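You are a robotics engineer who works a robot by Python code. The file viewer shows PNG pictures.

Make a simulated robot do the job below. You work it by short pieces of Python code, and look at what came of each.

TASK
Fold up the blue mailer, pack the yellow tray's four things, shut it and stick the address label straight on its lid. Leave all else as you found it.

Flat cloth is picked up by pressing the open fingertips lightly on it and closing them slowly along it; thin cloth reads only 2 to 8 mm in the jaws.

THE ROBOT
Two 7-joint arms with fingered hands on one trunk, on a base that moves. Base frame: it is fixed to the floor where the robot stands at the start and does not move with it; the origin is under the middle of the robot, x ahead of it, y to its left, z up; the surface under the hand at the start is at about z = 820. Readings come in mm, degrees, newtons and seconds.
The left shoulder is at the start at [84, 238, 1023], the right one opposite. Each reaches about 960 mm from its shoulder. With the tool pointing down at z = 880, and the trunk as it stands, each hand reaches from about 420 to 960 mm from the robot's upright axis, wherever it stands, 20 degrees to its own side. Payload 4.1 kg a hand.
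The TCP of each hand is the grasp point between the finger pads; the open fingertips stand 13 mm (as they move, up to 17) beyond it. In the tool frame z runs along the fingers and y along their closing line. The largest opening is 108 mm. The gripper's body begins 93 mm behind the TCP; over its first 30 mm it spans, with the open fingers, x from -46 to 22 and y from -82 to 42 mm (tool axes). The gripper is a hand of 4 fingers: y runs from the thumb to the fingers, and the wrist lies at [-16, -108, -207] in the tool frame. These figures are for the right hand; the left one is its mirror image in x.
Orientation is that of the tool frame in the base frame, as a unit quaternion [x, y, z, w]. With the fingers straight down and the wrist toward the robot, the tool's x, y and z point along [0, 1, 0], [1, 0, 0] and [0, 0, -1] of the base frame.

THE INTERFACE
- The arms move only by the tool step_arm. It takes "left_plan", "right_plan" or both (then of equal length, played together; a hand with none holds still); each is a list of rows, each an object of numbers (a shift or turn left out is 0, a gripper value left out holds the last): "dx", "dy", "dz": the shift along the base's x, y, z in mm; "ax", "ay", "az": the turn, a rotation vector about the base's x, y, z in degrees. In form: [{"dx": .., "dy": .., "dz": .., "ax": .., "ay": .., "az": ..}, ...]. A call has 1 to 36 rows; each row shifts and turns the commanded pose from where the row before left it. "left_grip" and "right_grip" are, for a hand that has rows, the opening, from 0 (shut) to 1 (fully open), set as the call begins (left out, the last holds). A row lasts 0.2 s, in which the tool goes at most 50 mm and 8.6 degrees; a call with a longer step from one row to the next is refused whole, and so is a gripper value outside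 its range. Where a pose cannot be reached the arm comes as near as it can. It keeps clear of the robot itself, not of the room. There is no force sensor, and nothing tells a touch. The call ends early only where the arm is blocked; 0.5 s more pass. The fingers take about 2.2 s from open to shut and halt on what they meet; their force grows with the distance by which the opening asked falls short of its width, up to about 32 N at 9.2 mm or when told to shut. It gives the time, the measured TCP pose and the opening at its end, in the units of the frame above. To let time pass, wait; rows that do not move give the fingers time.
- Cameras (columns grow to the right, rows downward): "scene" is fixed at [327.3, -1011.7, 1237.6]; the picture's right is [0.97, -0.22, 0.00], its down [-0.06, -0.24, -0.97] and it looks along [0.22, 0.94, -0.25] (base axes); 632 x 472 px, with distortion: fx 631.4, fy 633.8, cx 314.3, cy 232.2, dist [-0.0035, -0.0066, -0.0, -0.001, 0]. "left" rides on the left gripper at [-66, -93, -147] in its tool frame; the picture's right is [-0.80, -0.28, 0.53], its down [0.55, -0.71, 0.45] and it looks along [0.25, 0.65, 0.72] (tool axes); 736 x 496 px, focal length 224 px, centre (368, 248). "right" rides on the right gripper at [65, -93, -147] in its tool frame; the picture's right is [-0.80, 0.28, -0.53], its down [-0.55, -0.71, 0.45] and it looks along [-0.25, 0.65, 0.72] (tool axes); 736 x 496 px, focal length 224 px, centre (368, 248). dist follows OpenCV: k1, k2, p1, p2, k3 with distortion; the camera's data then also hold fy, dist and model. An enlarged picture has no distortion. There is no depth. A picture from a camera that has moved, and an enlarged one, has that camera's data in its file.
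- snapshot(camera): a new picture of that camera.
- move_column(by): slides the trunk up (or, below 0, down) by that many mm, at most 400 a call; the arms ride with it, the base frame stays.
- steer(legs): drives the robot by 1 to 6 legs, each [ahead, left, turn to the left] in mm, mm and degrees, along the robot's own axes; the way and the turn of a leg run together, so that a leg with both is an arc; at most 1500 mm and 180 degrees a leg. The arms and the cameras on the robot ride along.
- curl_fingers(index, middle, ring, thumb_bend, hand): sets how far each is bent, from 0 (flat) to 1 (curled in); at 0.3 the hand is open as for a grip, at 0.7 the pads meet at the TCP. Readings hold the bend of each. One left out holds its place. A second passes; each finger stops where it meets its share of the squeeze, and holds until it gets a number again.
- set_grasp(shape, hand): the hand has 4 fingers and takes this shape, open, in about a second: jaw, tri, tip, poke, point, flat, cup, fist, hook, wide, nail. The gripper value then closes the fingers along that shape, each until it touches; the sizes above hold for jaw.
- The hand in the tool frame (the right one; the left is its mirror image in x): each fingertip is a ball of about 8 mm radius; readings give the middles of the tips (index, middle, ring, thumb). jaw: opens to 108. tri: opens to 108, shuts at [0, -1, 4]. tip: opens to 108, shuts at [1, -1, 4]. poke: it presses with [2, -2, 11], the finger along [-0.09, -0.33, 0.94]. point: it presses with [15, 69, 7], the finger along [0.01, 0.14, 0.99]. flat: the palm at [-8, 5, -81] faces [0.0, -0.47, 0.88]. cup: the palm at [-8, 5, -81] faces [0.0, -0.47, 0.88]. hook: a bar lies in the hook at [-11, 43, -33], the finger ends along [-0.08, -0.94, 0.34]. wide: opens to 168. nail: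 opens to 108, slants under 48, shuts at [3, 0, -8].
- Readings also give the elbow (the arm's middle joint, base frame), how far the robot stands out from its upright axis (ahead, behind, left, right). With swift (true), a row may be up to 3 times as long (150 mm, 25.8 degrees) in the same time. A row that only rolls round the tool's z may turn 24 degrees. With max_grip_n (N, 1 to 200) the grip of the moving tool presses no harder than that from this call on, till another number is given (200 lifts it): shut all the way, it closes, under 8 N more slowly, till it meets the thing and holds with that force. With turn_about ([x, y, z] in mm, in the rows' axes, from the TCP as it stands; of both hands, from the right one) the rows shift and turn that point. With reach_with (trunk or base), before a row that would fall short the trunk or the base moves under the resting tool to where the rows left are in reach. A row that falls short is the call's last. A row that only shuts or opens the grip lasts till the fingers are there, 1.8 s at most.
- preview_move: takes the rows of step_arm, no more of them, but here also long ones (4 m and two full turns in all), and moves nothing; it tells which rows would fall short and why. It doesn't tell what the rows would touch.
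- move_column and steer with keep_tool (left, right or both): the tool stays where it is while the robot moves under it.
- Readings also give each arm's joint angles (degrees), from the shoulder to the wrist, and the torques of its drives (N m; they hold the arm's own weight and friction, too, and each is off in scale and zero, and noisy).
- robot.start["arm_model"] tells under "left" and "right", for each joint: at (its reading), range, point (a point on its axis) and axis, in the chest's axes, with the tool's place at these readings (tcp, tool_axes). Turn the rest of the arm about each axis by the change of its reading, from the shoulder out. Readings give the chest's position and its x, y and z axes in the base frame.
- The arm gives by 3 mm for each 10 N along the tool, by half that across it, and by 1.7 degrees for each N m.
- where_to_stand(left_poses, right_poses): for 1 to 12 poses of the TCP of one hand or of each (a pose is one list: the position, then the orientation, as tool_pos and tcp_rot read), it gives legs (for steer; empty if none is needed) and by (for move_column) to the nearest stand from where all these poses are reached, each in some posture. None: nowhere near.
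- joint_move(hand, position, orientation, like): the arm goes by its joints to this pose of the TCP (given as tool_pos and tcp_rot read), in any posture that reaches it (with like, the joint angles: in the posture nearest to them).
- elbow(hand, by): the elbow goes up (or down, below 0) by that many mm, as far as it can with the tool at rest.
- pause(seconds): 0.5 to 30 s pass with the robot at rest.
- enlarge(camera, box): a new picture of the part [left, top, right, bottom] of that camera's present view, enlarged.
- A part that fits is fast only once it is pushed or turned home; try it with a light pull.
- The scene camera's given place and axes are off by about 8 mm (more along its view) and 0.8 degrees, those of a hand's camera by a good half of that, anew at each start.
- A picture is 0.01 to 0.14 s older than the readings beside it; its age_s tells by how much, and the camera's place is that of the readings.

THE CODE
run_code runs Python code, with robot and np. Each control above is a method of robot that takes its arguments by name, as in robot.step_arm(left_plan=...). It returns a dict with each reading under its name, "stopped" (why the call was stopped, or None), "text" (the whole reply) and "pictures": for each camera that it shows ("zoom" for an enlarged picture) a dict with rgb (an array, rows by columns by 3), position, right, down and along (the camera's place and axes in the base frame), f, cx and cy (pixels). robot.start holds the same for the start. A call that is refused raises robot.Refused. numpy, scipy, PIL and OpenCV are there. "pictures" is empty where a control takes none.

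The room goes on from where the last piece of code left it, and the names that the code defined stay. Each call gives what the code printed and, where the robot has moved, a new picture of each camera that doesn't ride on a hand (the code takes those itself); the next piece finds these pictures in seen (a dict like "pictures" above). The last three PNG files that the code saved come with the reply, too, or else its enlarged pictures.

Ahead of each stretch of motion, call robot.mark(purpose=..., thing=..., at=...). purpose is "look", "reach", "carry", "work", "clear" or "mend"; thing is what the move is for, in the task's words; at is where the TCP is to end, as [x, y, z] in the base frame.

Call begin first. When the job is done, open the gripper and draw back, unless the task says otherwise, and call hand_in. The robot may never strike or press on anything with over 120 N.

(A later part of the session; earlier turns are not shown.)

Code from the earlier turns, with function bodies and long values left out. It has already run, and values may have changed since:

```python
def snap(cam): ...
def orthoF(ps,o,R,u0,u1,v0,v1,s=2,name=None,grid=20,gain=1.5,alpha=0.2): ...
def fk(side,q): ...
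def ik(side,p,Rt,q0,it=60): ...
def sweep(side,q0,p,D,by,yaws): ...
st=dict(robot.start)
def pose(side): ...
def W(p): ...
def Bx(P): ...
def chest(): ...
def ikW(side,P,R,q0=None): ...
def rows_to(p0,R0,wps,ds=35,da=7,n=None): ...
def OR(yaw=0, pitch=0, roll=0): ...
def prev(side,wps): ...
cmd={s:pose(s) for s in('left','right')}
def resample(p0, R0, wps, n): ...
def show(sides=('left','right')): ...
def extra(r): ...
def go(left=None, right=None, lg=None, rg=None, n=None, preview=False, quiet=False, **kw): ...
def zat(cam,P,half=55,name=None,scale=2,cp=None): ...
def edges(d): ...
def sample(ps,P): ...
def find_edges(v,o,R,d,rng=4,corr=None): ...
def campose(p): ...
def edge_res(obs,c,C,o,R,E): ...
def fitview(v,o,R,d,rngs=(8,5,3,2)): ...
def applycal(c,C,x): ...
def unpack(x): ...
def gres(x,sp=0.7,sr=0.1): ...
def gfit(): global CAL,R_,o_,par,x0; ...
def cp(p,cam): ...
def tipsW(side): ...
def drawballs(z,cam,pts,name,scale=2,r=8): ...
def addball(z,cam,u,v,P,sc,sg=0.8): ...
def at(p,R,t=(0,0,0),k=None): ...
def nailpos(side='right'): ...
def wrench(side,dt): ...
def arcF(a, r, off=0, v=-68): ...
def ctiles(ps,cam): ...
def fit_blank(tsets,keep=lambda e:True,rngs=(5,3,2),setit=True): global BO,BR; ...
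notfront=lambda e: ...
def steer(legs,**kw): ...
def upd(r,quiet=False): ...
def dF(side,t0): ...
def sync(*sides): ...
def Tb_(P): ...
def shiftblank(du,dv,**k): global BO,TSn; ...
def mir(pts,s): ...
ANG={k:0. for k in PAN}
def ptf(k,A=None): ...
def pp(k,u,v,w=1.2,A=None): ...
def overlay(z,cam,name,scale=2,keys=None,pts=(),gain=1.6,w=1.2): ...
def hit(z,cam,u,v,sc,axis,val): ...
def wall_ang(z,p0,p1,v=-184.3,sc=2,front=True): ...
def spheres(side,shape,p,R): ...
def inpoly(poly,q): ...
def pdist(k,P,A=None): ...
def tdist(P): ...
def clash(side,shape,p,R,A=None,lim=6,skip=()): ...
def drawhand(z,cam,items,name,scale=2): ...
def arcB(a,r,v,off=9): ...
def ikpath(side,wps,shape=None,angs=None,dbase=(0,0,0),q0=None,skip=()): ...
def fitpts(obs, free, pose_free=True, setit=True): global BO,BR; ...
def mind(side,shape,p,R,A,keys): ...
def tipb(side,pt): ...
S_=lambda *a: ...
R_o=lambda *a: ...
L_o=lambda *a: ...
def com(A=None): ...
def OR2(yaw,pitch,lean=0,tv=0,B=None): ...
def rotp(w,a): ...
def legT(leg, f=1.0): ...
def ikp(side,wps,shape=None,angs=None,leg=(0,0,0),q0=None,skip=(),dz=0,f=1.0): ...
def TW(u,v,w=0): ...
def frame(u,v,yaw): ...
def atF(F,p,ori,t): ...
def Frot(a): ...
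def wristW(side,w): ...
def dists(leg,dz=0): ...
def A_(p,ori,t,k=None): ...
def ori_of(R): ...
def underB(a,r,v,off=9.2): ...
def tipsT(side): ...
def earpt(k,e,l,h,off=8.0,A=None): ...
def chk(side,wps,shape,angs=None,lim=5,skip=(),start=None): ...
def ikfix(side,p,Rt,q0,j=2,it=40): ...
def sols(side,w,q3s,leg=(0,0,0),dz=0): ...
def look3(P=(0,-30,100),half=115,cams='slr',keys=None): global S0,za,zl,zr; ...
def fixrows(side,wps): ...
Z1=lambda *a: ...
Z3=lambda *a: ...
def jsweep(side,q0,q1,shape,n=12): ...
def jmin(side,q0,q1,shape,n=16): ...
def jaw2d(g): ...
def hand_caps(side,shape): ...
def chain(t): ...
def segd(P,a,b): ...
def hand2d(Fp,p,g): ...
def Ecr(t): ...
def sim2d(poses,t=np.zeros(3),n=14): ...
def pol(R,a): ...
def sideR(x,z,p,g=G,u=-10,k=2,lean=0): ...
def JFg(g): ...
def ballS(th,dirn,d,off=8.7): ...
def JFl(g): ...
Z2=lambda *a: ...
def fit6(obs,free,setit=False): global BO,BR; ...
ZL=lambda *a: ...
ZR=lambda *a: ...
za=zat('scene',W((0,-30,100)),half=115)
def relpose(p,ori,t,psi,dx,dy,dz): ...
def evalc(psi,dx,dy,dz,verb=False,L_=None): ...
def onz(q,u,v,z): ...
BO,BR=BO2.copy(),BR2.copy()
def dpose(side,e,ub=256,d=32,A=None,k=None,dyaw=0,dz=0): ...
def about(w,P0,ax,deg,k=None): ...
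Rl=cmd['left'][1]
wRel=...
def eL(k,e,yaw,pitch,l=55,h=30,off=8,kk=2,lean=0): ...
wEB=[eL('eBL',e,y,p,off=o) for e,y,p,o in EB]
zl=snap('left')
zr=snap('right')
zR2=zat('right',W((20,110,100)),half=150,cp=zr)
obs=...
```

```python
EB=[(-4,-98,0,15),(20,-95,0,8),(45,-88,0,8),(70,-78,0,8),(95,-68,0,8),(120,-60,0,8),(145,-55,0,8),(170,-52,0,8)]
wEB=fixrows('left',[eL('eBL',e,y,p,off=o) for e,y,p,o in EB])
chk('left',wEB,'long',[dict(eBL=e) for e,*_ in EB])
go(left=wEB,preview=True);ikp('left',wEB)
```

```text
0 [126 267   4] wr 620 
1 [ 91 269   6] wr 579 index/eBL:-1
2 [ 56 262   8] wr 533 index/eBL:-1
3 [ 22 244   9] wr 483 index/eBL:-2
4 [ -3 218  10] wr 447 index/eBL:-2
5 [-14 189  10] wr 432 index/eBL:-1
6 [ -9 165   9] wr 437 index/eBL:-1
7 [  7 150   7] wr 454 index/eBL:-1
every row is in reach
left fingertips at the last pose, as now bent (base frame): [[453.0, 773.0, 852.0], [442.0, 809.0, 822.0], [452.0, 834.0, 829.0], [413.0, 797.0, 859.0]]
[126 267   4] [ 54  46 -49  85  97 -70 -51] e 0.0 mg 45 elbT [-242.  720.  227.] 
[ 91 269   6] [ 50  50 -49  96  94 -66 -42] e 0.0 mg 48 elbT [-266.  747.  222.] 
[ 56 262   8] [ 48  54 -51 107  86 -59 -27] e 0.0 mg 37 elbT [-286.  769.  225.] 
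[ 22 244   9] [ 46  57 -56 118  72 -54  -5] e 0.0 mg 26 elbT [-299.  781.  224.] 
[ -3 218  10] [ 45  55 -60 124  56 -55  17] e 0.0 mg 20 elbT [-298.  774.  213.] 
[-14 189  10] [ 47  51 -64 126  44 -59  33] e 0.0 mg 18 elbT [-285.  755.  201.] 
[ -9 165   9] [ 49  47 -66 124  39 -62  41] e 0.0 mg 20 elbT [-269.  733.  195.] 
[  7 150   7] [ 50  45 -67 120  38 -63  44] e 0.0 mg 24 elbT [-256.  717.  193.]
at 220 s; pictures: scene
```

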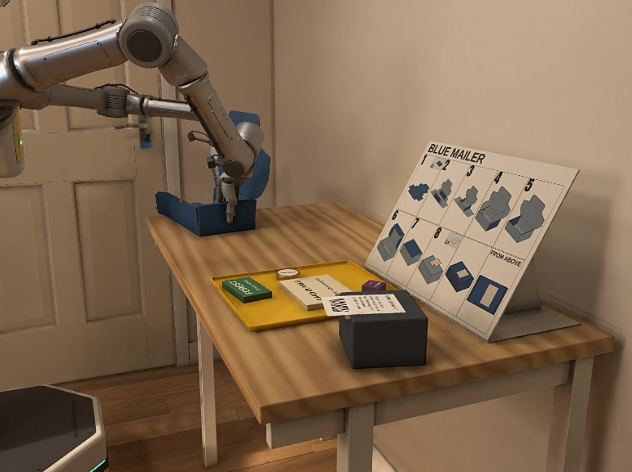

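```python
robot.mark(purpose='reach',thing='blue mailer: back left ear',at=wEB[0][0].tolist())
go(left=wEB[:1]);print(st['left_fingertips'],st['left_bend'])
```

```text
>> left joints allow a turn about the tool's z of: [130.0, -200.0]
left box [125.4 266.3   5.7] err [-0.7 -0.8  2. ] [ 0.4  0.1 -0.6] w 33.0 q [66, 52, -69, 86, 111, -58, -54]
   tips [[98.6, 167.8, 27.9], [132.4, 229.2, -5.9], [153.3, 229.3, 1.8], [103.8, 215.5, 35.9]]
[[-11.8, 101.3, -22.8], [12.5, 35.7, 11.3], [33.1, 32.5, 3.6], [-13.9, 53.3, -30.5]] [0.01, 0.46, 0.51, 0.31]
at 221 s; pictures: scene
```

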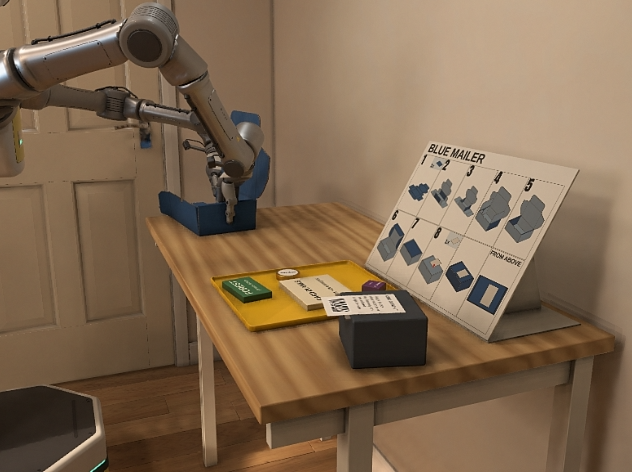

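```python
upd(robot.pause(seconds=2.0));print(st['left_fingertips'],st['left_bend'])
print([(a.round(),b.round(),r,n) for a,b,r,n in hand_caps('left','long') if n in('middle','ring','thumb','index')])
```

```text
[[-11.8, 101.3, -22.8], [9.9, -22.8, -26.2], [24.8, -26.9, -32.8], [-13.9, 53.3, -30.5]] [0.01, 0.85, 0.86, 0.31]
[(array([ 14.,  38., -92.]), array([ 12.,  36., -40.]), 9, 'middle'), (array([ 12.,  36., -40.]), array([ 11.,   4., -38.]), 9, 'middle'), (array([ 11.,   4., -38.]), array([ 10.,  -5., -55.]), 9, 'middle'), (array([ 35.,  31., -82.]), array([ 31.,  27., -38.]), 9, 'ring'), (array([ 31.,  27., -38.]), array([ 29.,  -2., -42.]), 9, 'ring'), (array([ 29.,  -2., -42.]), array([ 27.,  -9., -63.]), 9, 'ring'), (array([  -6.,  -28., -102.]), array([-10.,  -6., -60.]), 15, 'thumb'), (array([-10.,  -6., -60.]), array([-10.,  14., -31.]), 9, 'thumb'), (array([-10.,  14., -31.]), array([-11.,  35., -29.]), 9, 'thumb'), (array([ -8.,  38., -90.]), array([-13., 103., -26.]), 9, 'index')]
at 223 s; pictures: scene
```

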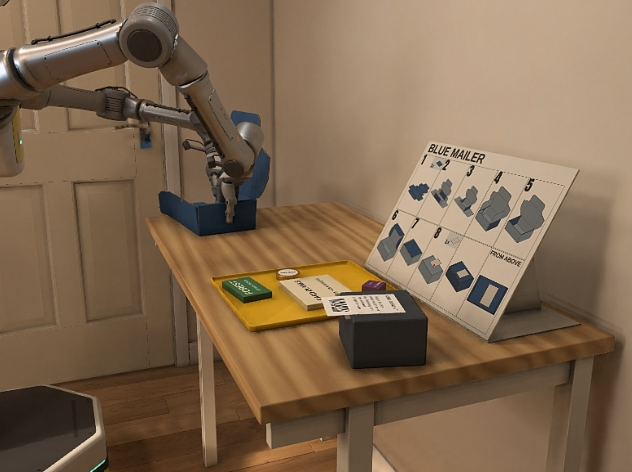

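```python
LPl=np.array([-11.8,101.3,-22.8])
wEB=fixrows('left',[eL('eBL',e,y,p,off=o) for e,y,p,o in EB[1:]])
robot.mark(purpose='work',thing='blue mailer: back left ear',at=wEB[-1][0].tolist())
go(left=wEB[:-1]);ANG['eBL']=145
look3((0,60,100),130,'lr')
```

```text
>> left joints allow a turn about the tool's z of: [220.0, -120.0]
left box [ -9.7 160.4  13.3] err [-1.1 -2.4  1.8] [-0.   0.2 -0.4] w 33.2 q [55, 50, -74, 125, 39, -58, 47]
   tips [[38.6, 69.2, 36.6], [-8.3, 176.1, 71.3], [3.3, 188.0, 75.4], [9.2, 108.6, 43.8]]
at 226 s; pictures: scene, r.png, l.png
```

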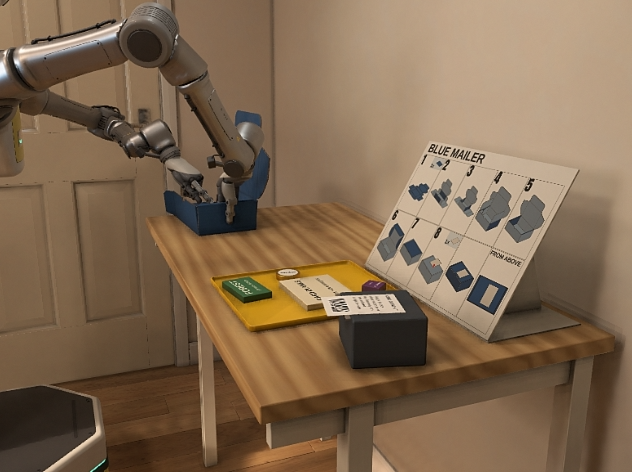

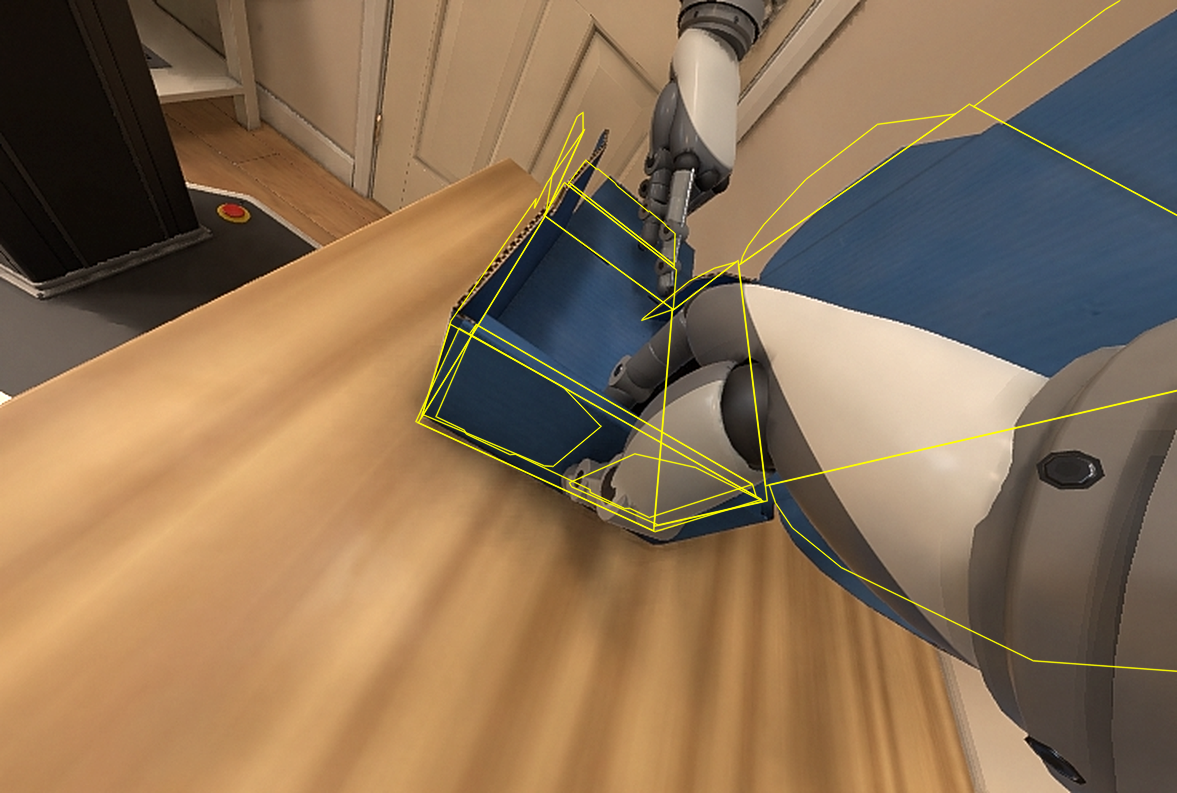

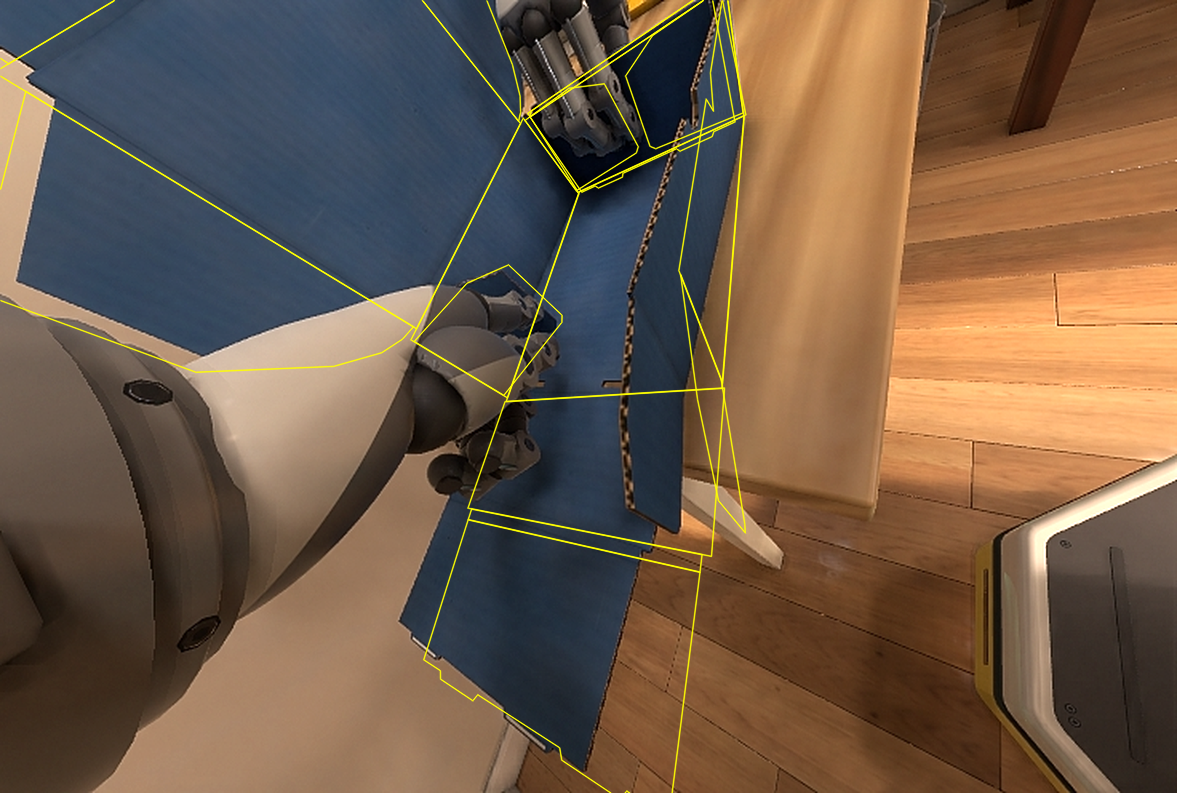

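```python
zL2=zat('left',W((40,70,40)),half=75,cp=zl);overlay(zL2,'left','l.png',scale=1.6,gain=2.4,keys=[])
zR2=zat('right',W((20,90,40)),half=90,cp=zr);overlay(zR2,'right','r.png',scale=1.6,gain=2.0,keys=[])
obs=[L_o(400,622,'IL',70.5,273.8,2),L_o(585,768,'IL',-70.5,273.8,2),L_o(630,508,'eFL',-135.2,184.3,1),L_o(680,531,'eFL',-81,183,1),L_o(630,293,'F',-153,113,1),L_o(603,384,'base',-25,109,2.4),L_o(17,281,'dL',271.8,171.9,2),L_o(28,79,'lid',302,105,2),
R_o(422,412,'SR',-77.5,-116,0),R_o(655,545,'SR',77.5,-116,0),R_o(452,310,'F',-153,-113,0),R_o(608,178,'IL',-70.5,273.8,2),R_o(606,130,'eFL',-135.2,184.3,1)]
fit6(obs,['lid','F','dL','eFL'],True);show();print(ori_of(pose('right')[1]),st['right_fingertips'])
```

```text
shift [ 9.5 -2.6 -4.8] roll,pitch,dz [-0.2  0.5  0.7] {'lid': -1.2, 'F': 85.5, 'dL': -8.1, 'eFL': -10.6} res [0.2 1.4 0.3 0.5 1.  0.7 0.4 0.9 1.  0.8 0.8 1.4 2.6]
left box [-32.8 160.8  13.3] err [-0.9 -2.5  1.8] [-0.1  0.2 -0.4] w 33.2 q [55, 50, -74, 125, 39, -58, 47]
   tips [[23.0, 74.0, 36.6], [-32.7, 176.6, 71.3], [-22.2, 189.5, 75.4], [-9.6, 110.9, 43.8]]
right box [   4.1 -111.9   36.2] err [-0.6  3.5  5.2] [0.6 0.1 0.6] w 9.7 q [102, 55, -144, 91, 10, 37, 58]
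   tips [[-1.4, -101.2, 32.8], [14.6, -99.9, 34.1], [31.9, -99.5, 36.4], [2.8, -120.1, 33.4]]
88.17562592291547 [[5.8, 10.5, 3.3], [-10.1, 12.3, 2.0], [-27.4, 13.3, -0.4], [1.0, -8.2, 2.9]]
at 226 s; pictures: l.png, r.png
```

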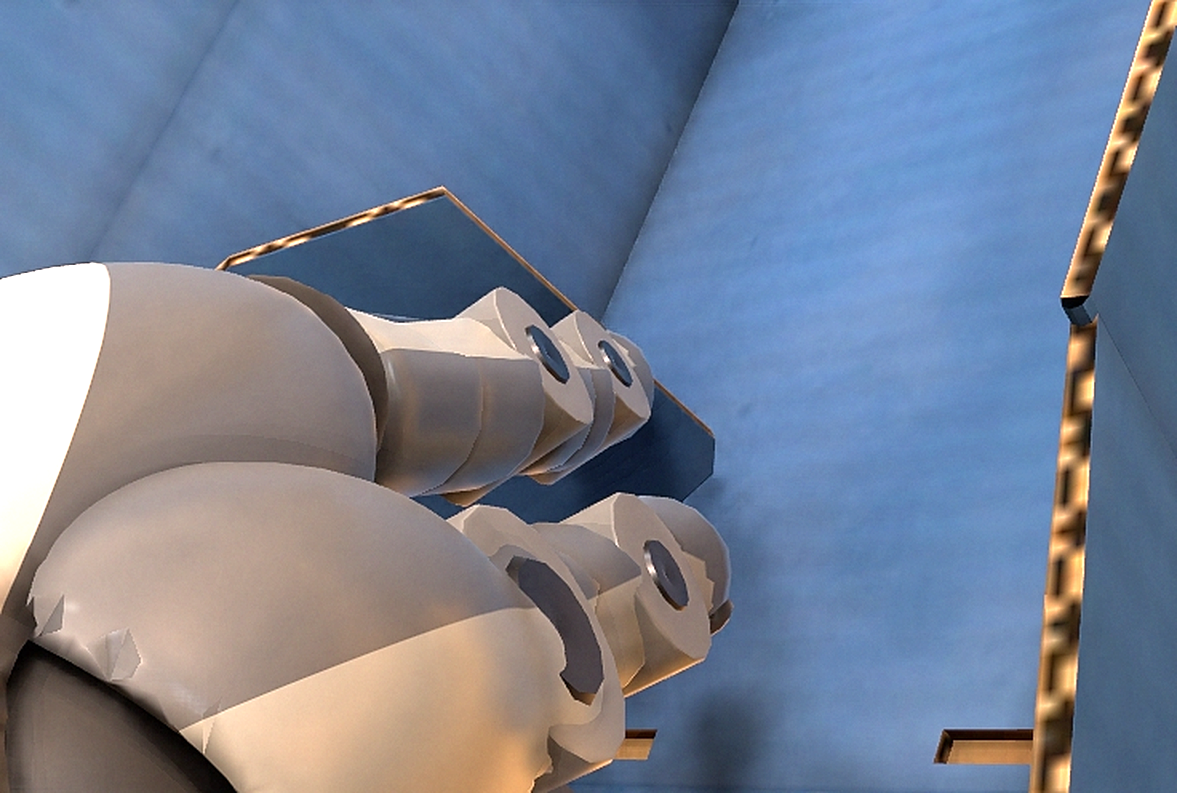

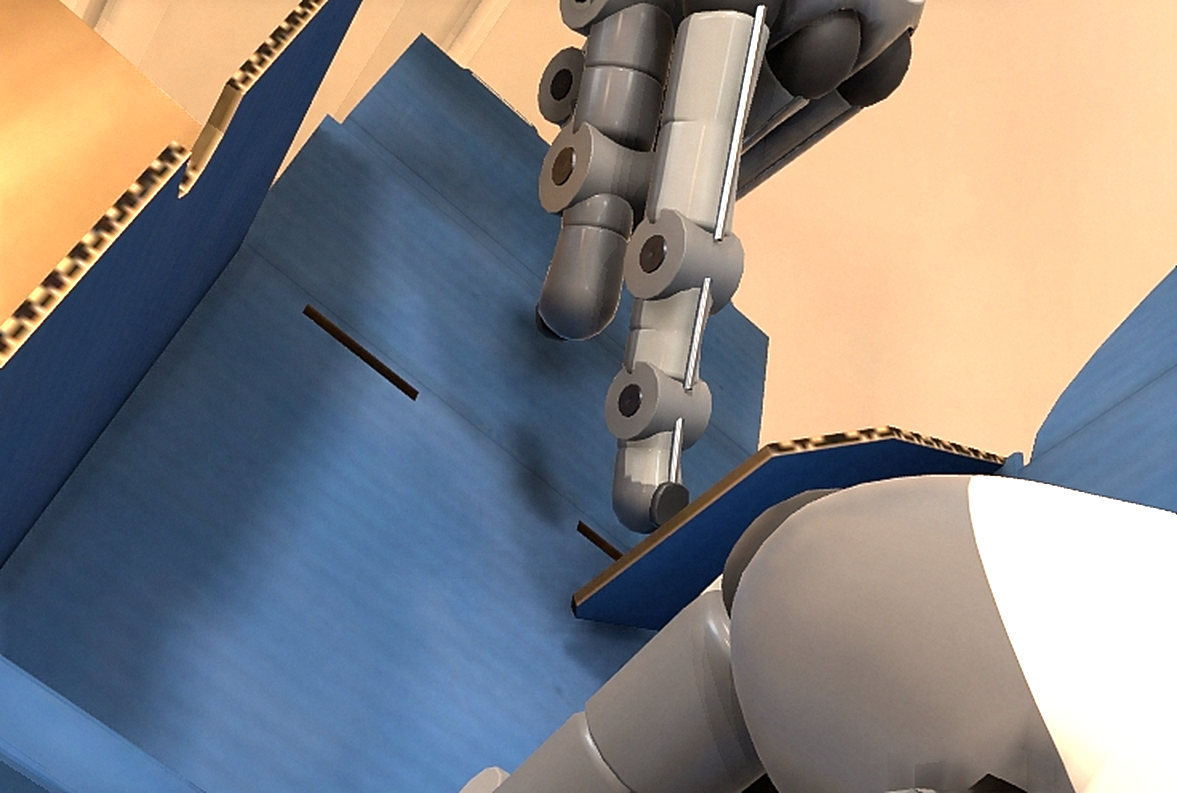

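```python
obs2=obs+[ZL(443,190,'eBL',135.2,184.3,1),ZL(713,433,'eBL',83.5,184.3,1),ZL(222,265,'eBL',147.8,159.3,1),ZR(770,447,'eBL',135.2,184.3,1),ZR(575,598,'eBL',83.5,184.3,1),ZR(890,432,'eBL',147.8,159.3,1),ZR(306,311,'base',-55,109,2.4),ZR(417,396,'base',-25,109,2.4),ZR(421,34,'IL',-70.5,273.8,2)]
ANG['eBL']=130;fit6(obs2,['lid','F','dL','eFL','eBL','B'],True)
EB2=[(148,-54,0,8),(170,-52,0,6)]
wEB=fixrows('left',[eL('eBL',e,y,p,off=o,l=55) for e,y,p,o in EB2])
chk('left',wEB,'long',[dict(eBL=e) for e,*_ in EB2])
go(left=wEB);ANG['eBL']=168
look3((0,60,100),130,'lr')
zR2=zat('right',W((20,90,40)),half=90,cp=zr);overlay(zR2,'right','r.png',scale=1.6,gain=2.0,keys=['eBL','base','IL','F'])
```

```text
shift [ 0.2 -0.  -0.1] roll,pitch,dz [-0.2  0.6  0.9] {'lid': -0.6, 'F': 85.3, 'dL': -8.1, 'eFL': -10.8, 'eBL': 131.8, 'B': 84.9} res [0.4 1.3 0.4 0.6 1.2 0.8 0.3 0.9 0.9 0.8 1.  1.4 2.5 1.1 0.9 0.6 0.7 0.7
 0.7 0.1 1.  1. ]
0 [ -8 160  12] wr 466 index/eBL:-2
1 [  9 147  10] wr 484 index/eBL:-3
  >> left joints allow a turn about the tool's z of: [200.0, -130.0]
left box [  8.8 145.6  10.2] err [-0.6 -1.3  0.4] [-0.1 -0.  -0.4] w 33.6 q [58, 47, -74, 116, 45, -54, 41]
   tips [[59.7, 57.1, 34.3], [12.0, 157.2, 71.9], [23.3, 171.5, 77.5], [30.3, 95.0, 40.8]]
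at 228 s; pictures: scene, l.png, r.png
```

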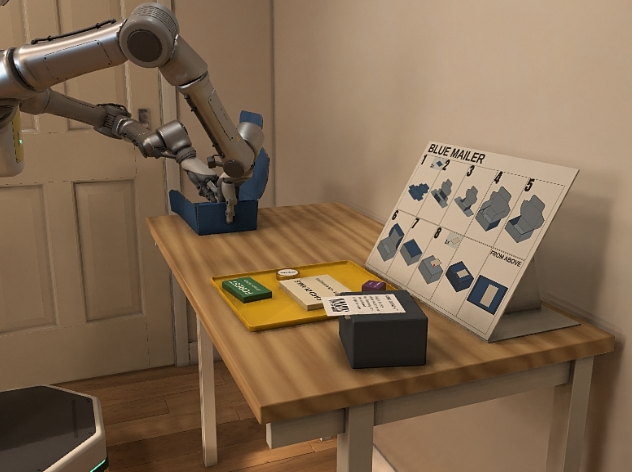

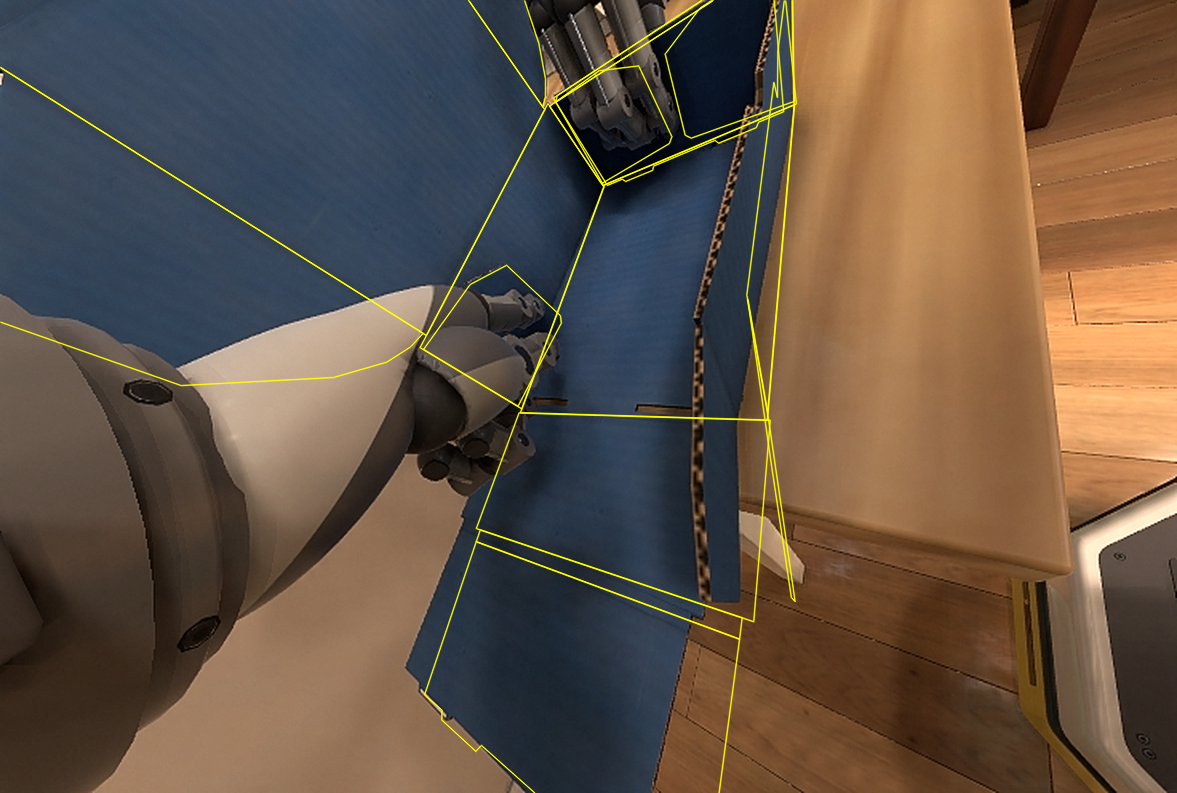

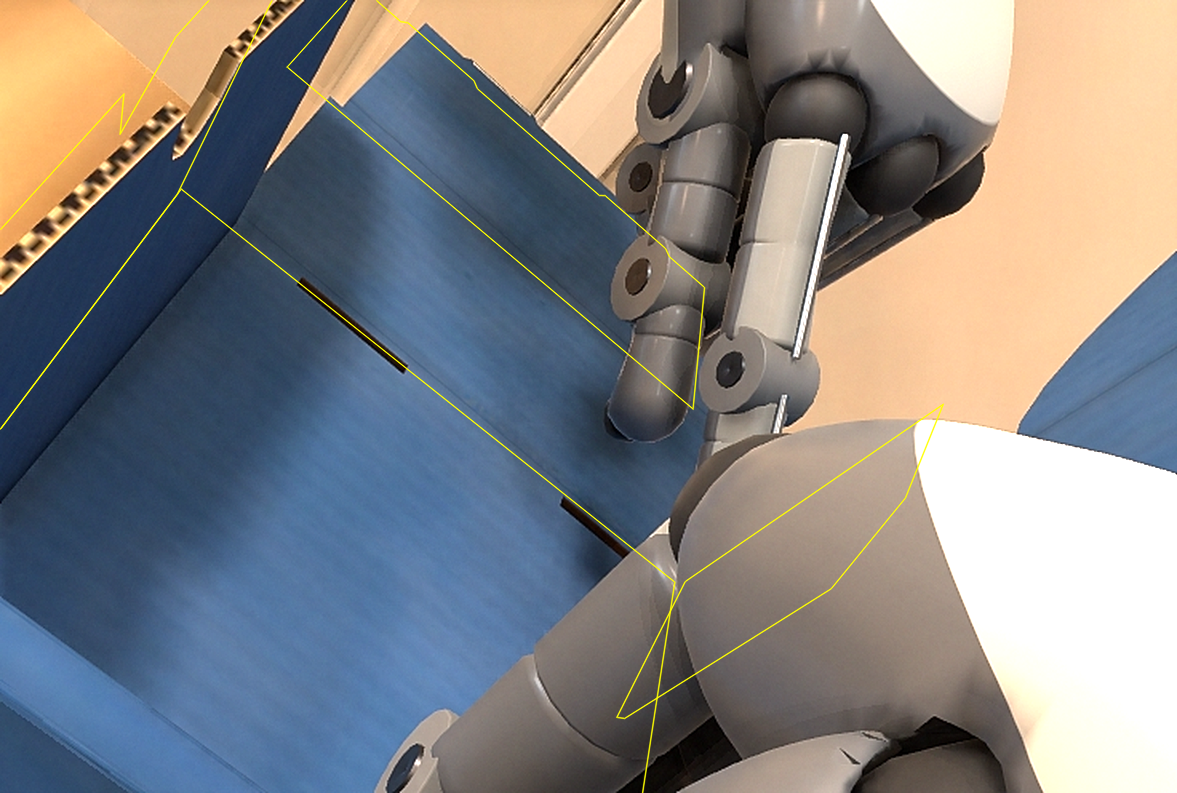

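```python
zL2=zat('left',W((55,70,40)),half=75,cp=zl);overlay(zL2,'left','l.png',scale=1.6,gain=2.4,keys=[])
obs=[L_o(405,667,'IL',70.5,273.8,2),L_o(706,600,'eFL',-135.2,184.3,1),L_o(740,601,'eFL',-81,183,1),L_o(698,320,'F',-153,113,1),L_o(637,408,'base',-25,109,2.4),L_o(566,402,'base',25,109,2.4),L_o(460,516,'SL',77.5,193,2),
ZR(301,281,'base',-55,109,2.4),ZR(406,370,'base',-25,109,2.4),ZR(563,500,'base',25,109,2.4),ZR(426,24,'IL',-70.5,273.8,2),ZR(331,97,'SL',-77.5,193,2)]
fit6(obs,['F','eFL'],True);show();print(ori_of(pose('right')[1]),st['right_fingertips'])
overlay(zr,'right','r.png',scale=1.6,gain=1.5)
```

```text
shift [ 6.   1.3 -3.4] roll,pitch,dz [-0.   0.4  0.5] {'F': 84.9, 'eFL': -10.9} res [0.5 0.7 0.3 0.7 0.5 0.1 0.1 0.2 0.7 0.7 0.4 0.1]
left box [ -5.8 144.3  10.2] err [-0.5 -1.4  0.4] [-0.1 -0.  -0.4] w 33.6 q [58, 47, -74, 116, 45, -54, 41]
   tips [[50.3, 58.9, 34.3], [-3.2, 156.0, 71.9], [7.2, 171.0, 77.5], [18.7, 95.0, 40.8]]
right box [   4.9 -113.2   36.2] err [-0.8  3.3  5.2] [0.4 0.2 0.4] w 9.0 q [102, 55, -144, 91, 10, 37, 58]
   tips [[-0.7, -102.4, 32.3], [14.6, -100.6, 34.0], [31.3, -101.8, 37.3], [4.6, -121.2, 33.1]]
91.52539327105197 [[5.3, 11.0, 3.8], [-10.1, 12.3, 2.0], [-26.7, 10.7, -1.3], [0.5, -8.0, 3.2]]
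at 228 s; pictures: l.png, r.png
```

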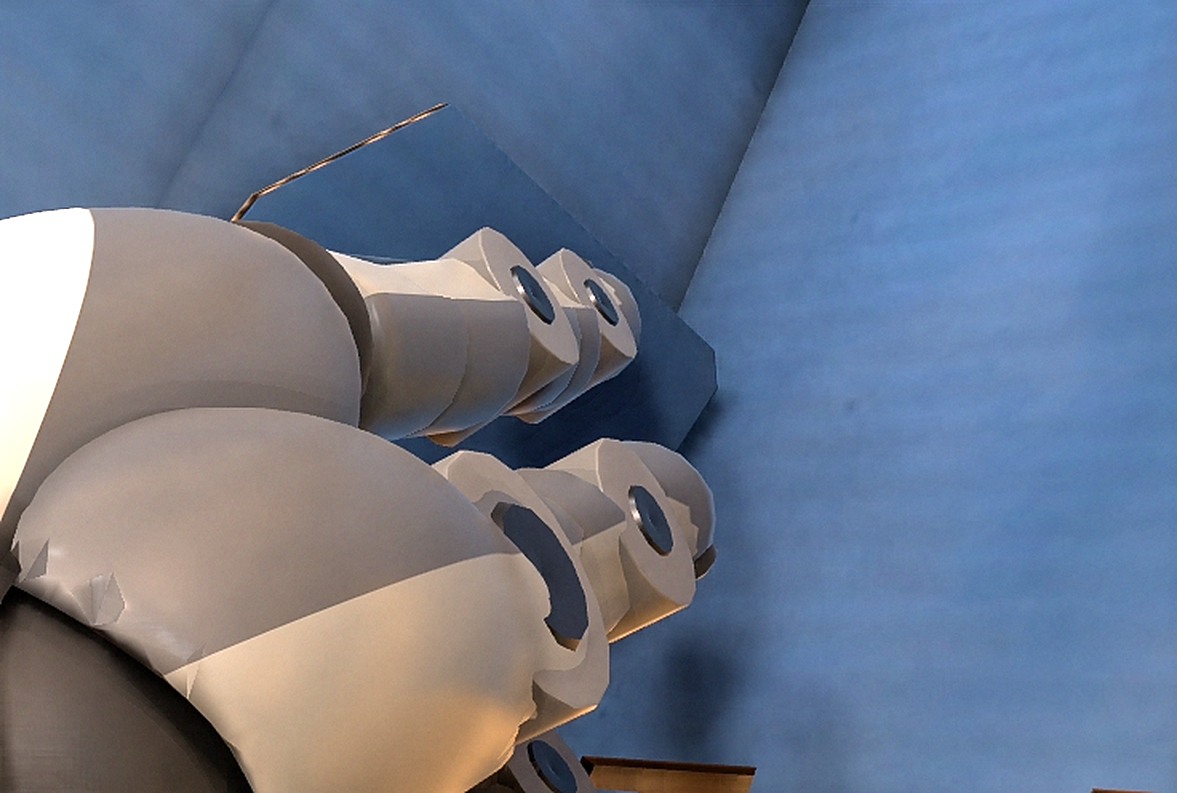

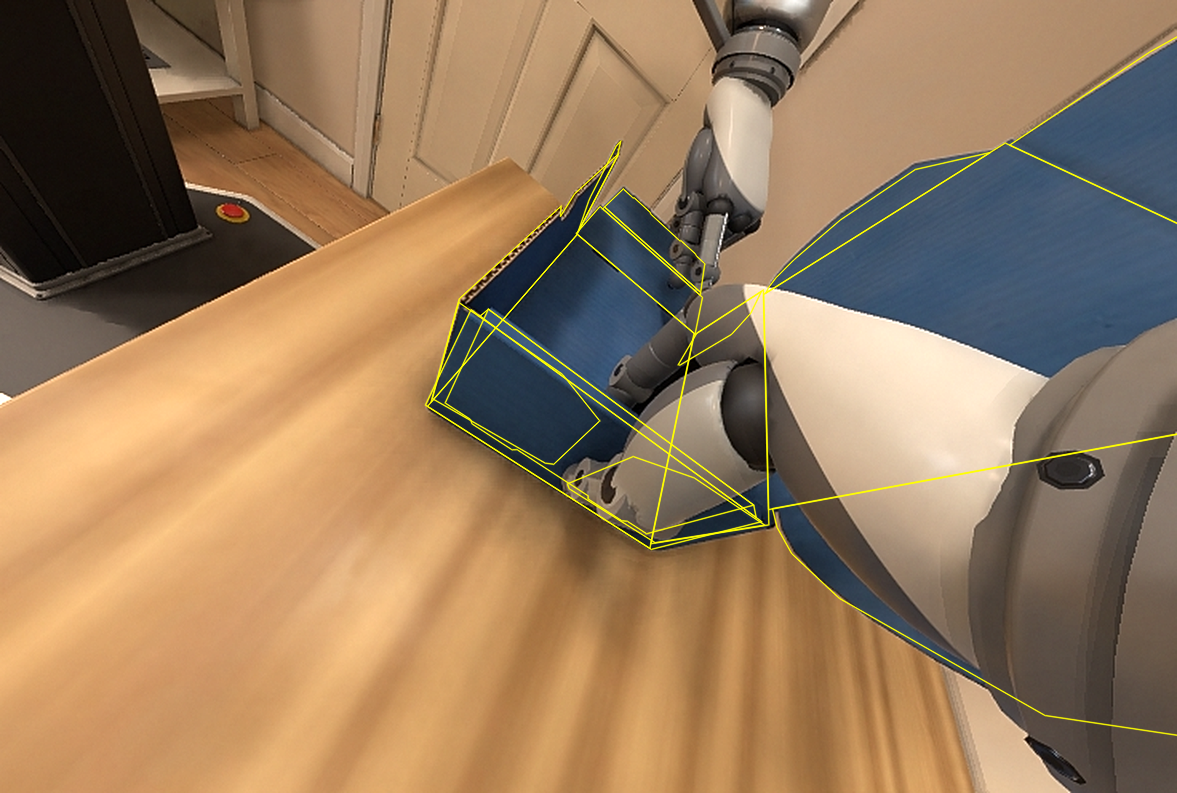

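```python
w=[A_((68,60,34),(-50,0,0),LPl,3)]
go(left=w);ANG['eBL']=170
zl=snap('left');zr=snap('right')
zL2=zat('left',W((62,70,40)),half=75,cp=zl);overlay(zL2,'left','l.png',scale=1.6,gain=2.4,keys=[])
zR2=zat('right',W((20,90,40)),half=90,cp=zr);overlay(zR2,'right','r.png',scale=1.6,gain=2.0,keys=['base','IL','F'])
```

```text
>> left joints allow a turn about the tool's z of: [200.0, -130.0]
left box [ 11.5 142.8  12.3] err [-0.4 -2.4  1.1] [-0.2  0.2 -0.3] w 33.6 q [60, 47, -74, 113, 49, -52, 37]
   tips [[65.8, 56.2, 36.3], [14.6, 154.6, 74.0], [25.4, 169.3, 79.5], [35.0, 93.0, 42.9]]
at 229 s; pictures: scene, l.png, r.png
```

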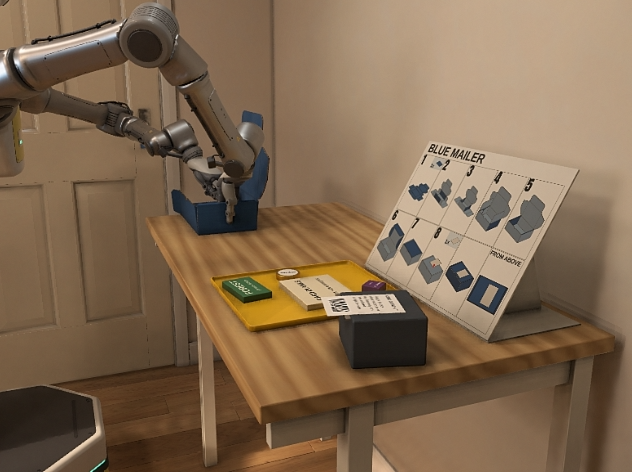

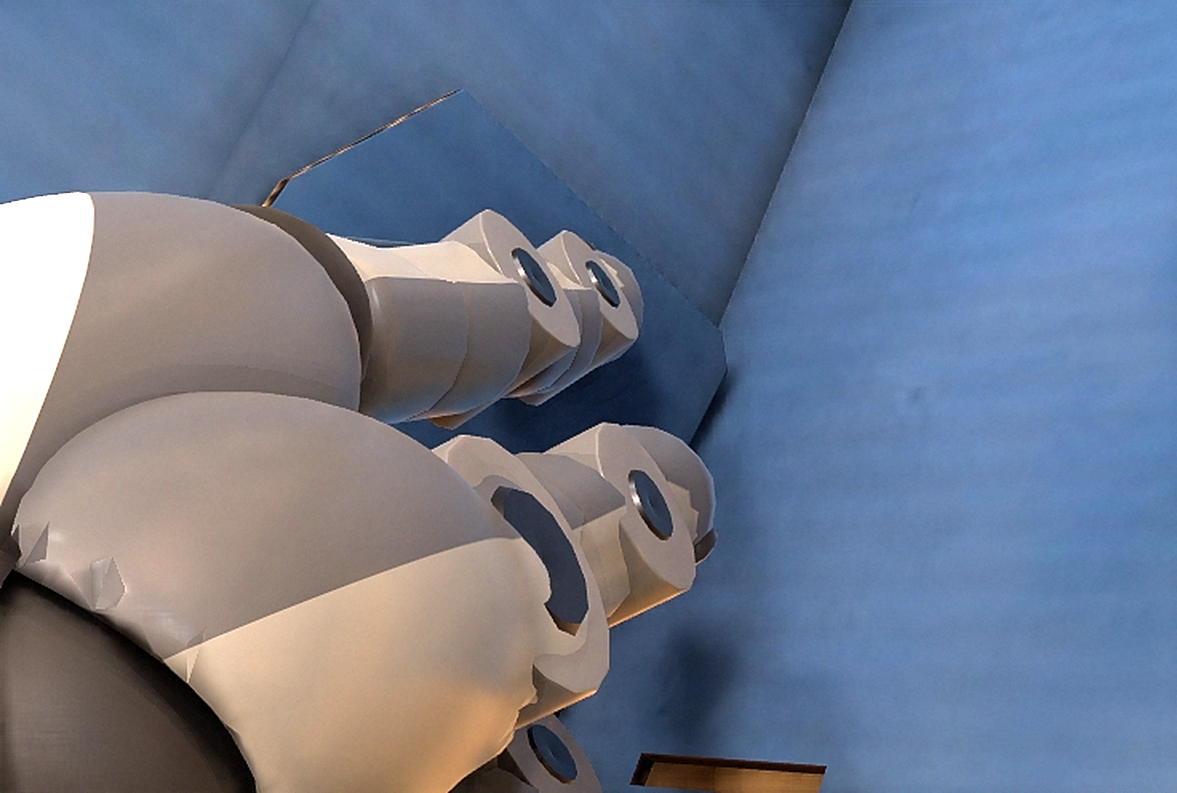

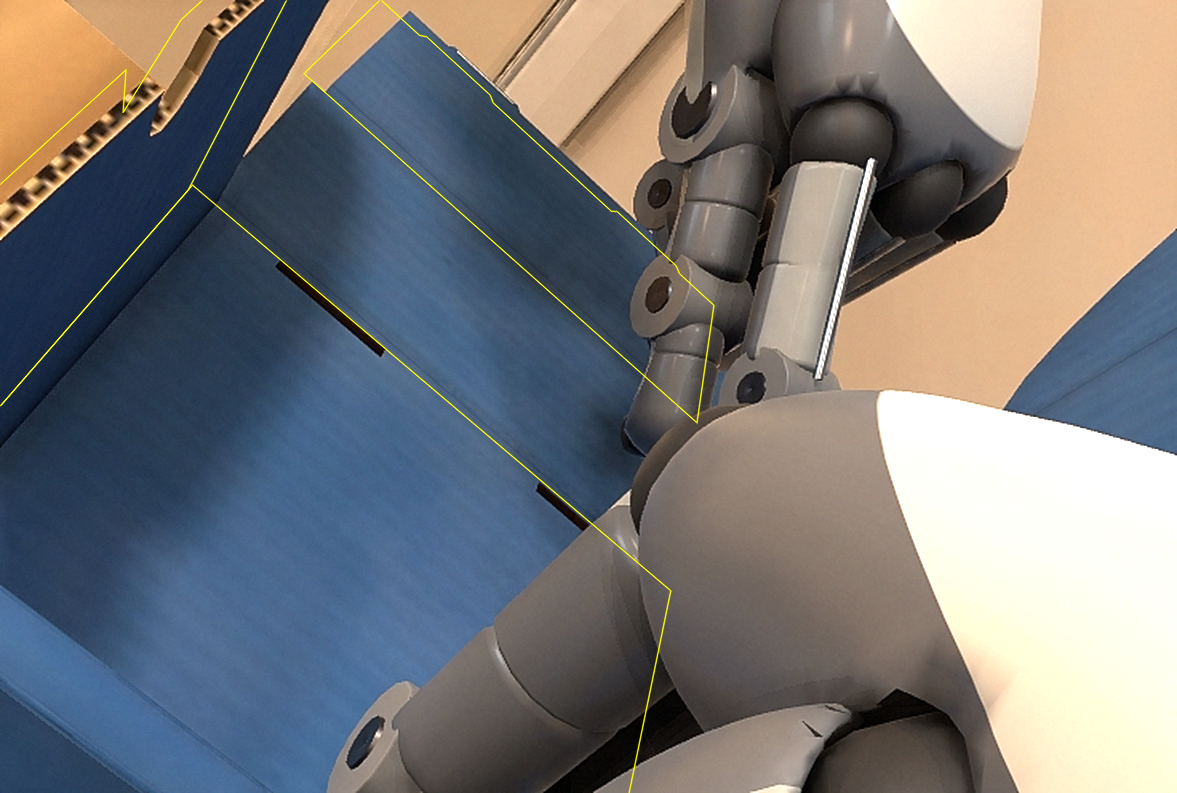

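```python
obs=[ZR(278,264,'base',-55,109,2.4),ZR(382,354,'base',-25,109,2.4),ZR(539,486,'base',25,109,2.4),ZR(410,11,'IL',-70.5,273.8,2),ZR(311,80,'SL',-77.5,193,2),ZL(825,767,'base',25,106.7,2.4),ZL(642,754,'base',55,106.7,2.4),ZL(462,89,'eBL',135.2,184.3,0),ZL(722,332,'eBL',83.5,184.3,0),ZL(287,181,'eBL',147.8,159.3,0)]
fit6(obs,['eBL'],True);print(ori_of(pose('right')[1]),tipb('left',LPl))
_hc4=hand_caps
def hand_caps(side,shape):
    C=_hc4(side,shape)
    if shape=='long':
        m=np.array([1 if side=='left' else -1,1,1.])
        C=C+[(np.array([-11,30,-33.])*m,np.array([-13.9,53.3,-30.5])*m,8,'thumb')]
    return C
back=[(150,-54,0,9),(122,-62,0,10),(95,-70,0,11),(72,-78,0,12)]
wOut=fixrows('left',[eL('eBL',e,y,p,off=o) for e,y,p,o in back]+[A_((-10,185,45),(-86,0,0),LPl,2),A_((-80,212,45),(-88,0,0),LPl,2),A_((-108,200,40),(-88,0,0),LPl,1),eL('eFL',-11,-88,0,off=18)])
chk('left',wOut,'long',[dict(eBL=e) for e in (150,122,95,88)])
ANG['eBL']=88
EF=[(15,-88,0),(42,-90,0),(70,-92,0),(97,-95,-5),(123,-96,-10),(148,-95,-10),(170,-94,-10)]
wEF=[eL('eFL',e,y,p) for e,y,p in EF]
chk('left',wEF,'long',[dict(eFL=e) for e,*_ in EF],start=wOut[-1][:2])
go(left=wOut+wEF,preview=True);ikp('left',wEF)
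```

```text
shift [ 3.1  0.2 -1.2] roll,pitch,dz [ 0.2 -0.1  0.6] {'eBL': 170.9} res [0.4 0.6 0.3 0.3 0.2 0.5 0.3 0.1 0.5 0.1]
92.74133052345425 [62.9 58.6 35.2]
0 [ -7 159  12] wr 493 index/eBL:-3
1 [-11 188  13] wr 499 index/eBL:-2
2 [  0 219  13] wr 521 index/eBL:-1
3 [ 21 244  13] wr 558 index/eBL:2
4 [ -5 287  22] wr 547 
5 [-72 314  22] wr 491 
6 [-100  302   17] wr 464 
7 [-100  265    6] wr 462 index/eFL:4
0 [-65 270   9] wr 495 index/eFL:-1
1 [-37 261  11] wr 524 index/eFL:-2
2 [-15 241  13] wr 548 index/eFL:-3
3 [ -3 217  22] wr 560 index/eFL:-4
4 [ -5 192  31] wr 558 index/eFL:-4
5 [-21 173  30] wr 544 index/eFL:-4
6 [-41 163  28] wr 526 index/eFL:-3
every row is in reach
left fingertips at the last pose, as now bent (base frame): [[364.0, 748.0, 856.0], [379.0, 850.0, 912.0], [396.0, 854.0, 918.0], [359.0, 794.0, 870.0]]
[-65 270   9] [ 50  61 -58 116  93 -55 -33] e 0.0 mg 28 elbT [-301.  796.  260.] 
[-37 261  11] [ 49  56 -53 110  94 -62 -37] e 0.0 mg 34 elbT [-285.  773.  236.] 
[-15 241  13] [ 51  51 -52 104  94 -65 -40] e 0.0 mg 40 elbT [-264.  748.  229.] 
[ -3 217  22] [ 58  48 -58 102  93 -67 -38] e 0.0 mg 42 elbT [-233.  720.  248.] 
[ -5 192  31] [ 64  45 -63 102  90 -68 -32] e 0.0 mg 42 elbT [-212.  698.  268.] 
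[-21 173  30] [ 64  45 -65 106  88 -66 -27] e 0.0 mg 38 elbT [-210.  694.  268.] 
[-41 163  28] [ 64  45 -66 110  86 -65 -22] e 0.0 mg 34 elbT [-212.  697.  268.]
at 229 s; pictures: scene
```

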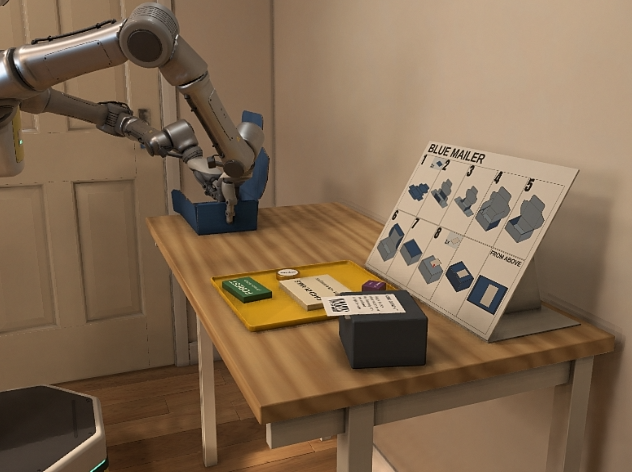

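```python
robot.mark(purpose='reach',thing='blue mailer: front left ear',at=wOut[-1][0].tolist())
go(left=wOut)
look3((0,60,100),130,'lr')
```

```text
>> left joints allow a turn about the tool's z of: [180.0, -120.0]
left box [-101.3  263.1    8.2] err [-1.3 -1.7  2.5] [ 0.4  0.2 -0.3] w 34.6 q [61, 68, -76, 124, 92, -42, -28]
   tips [[-110.5, 159.6, 32.4], [-91.7, 270.1, 69.9], [-74.1, 275.0, 75.5], [-113.5, 209.2, 38.4]]
at 233 s; pictures: scene, r.png, l.png
```

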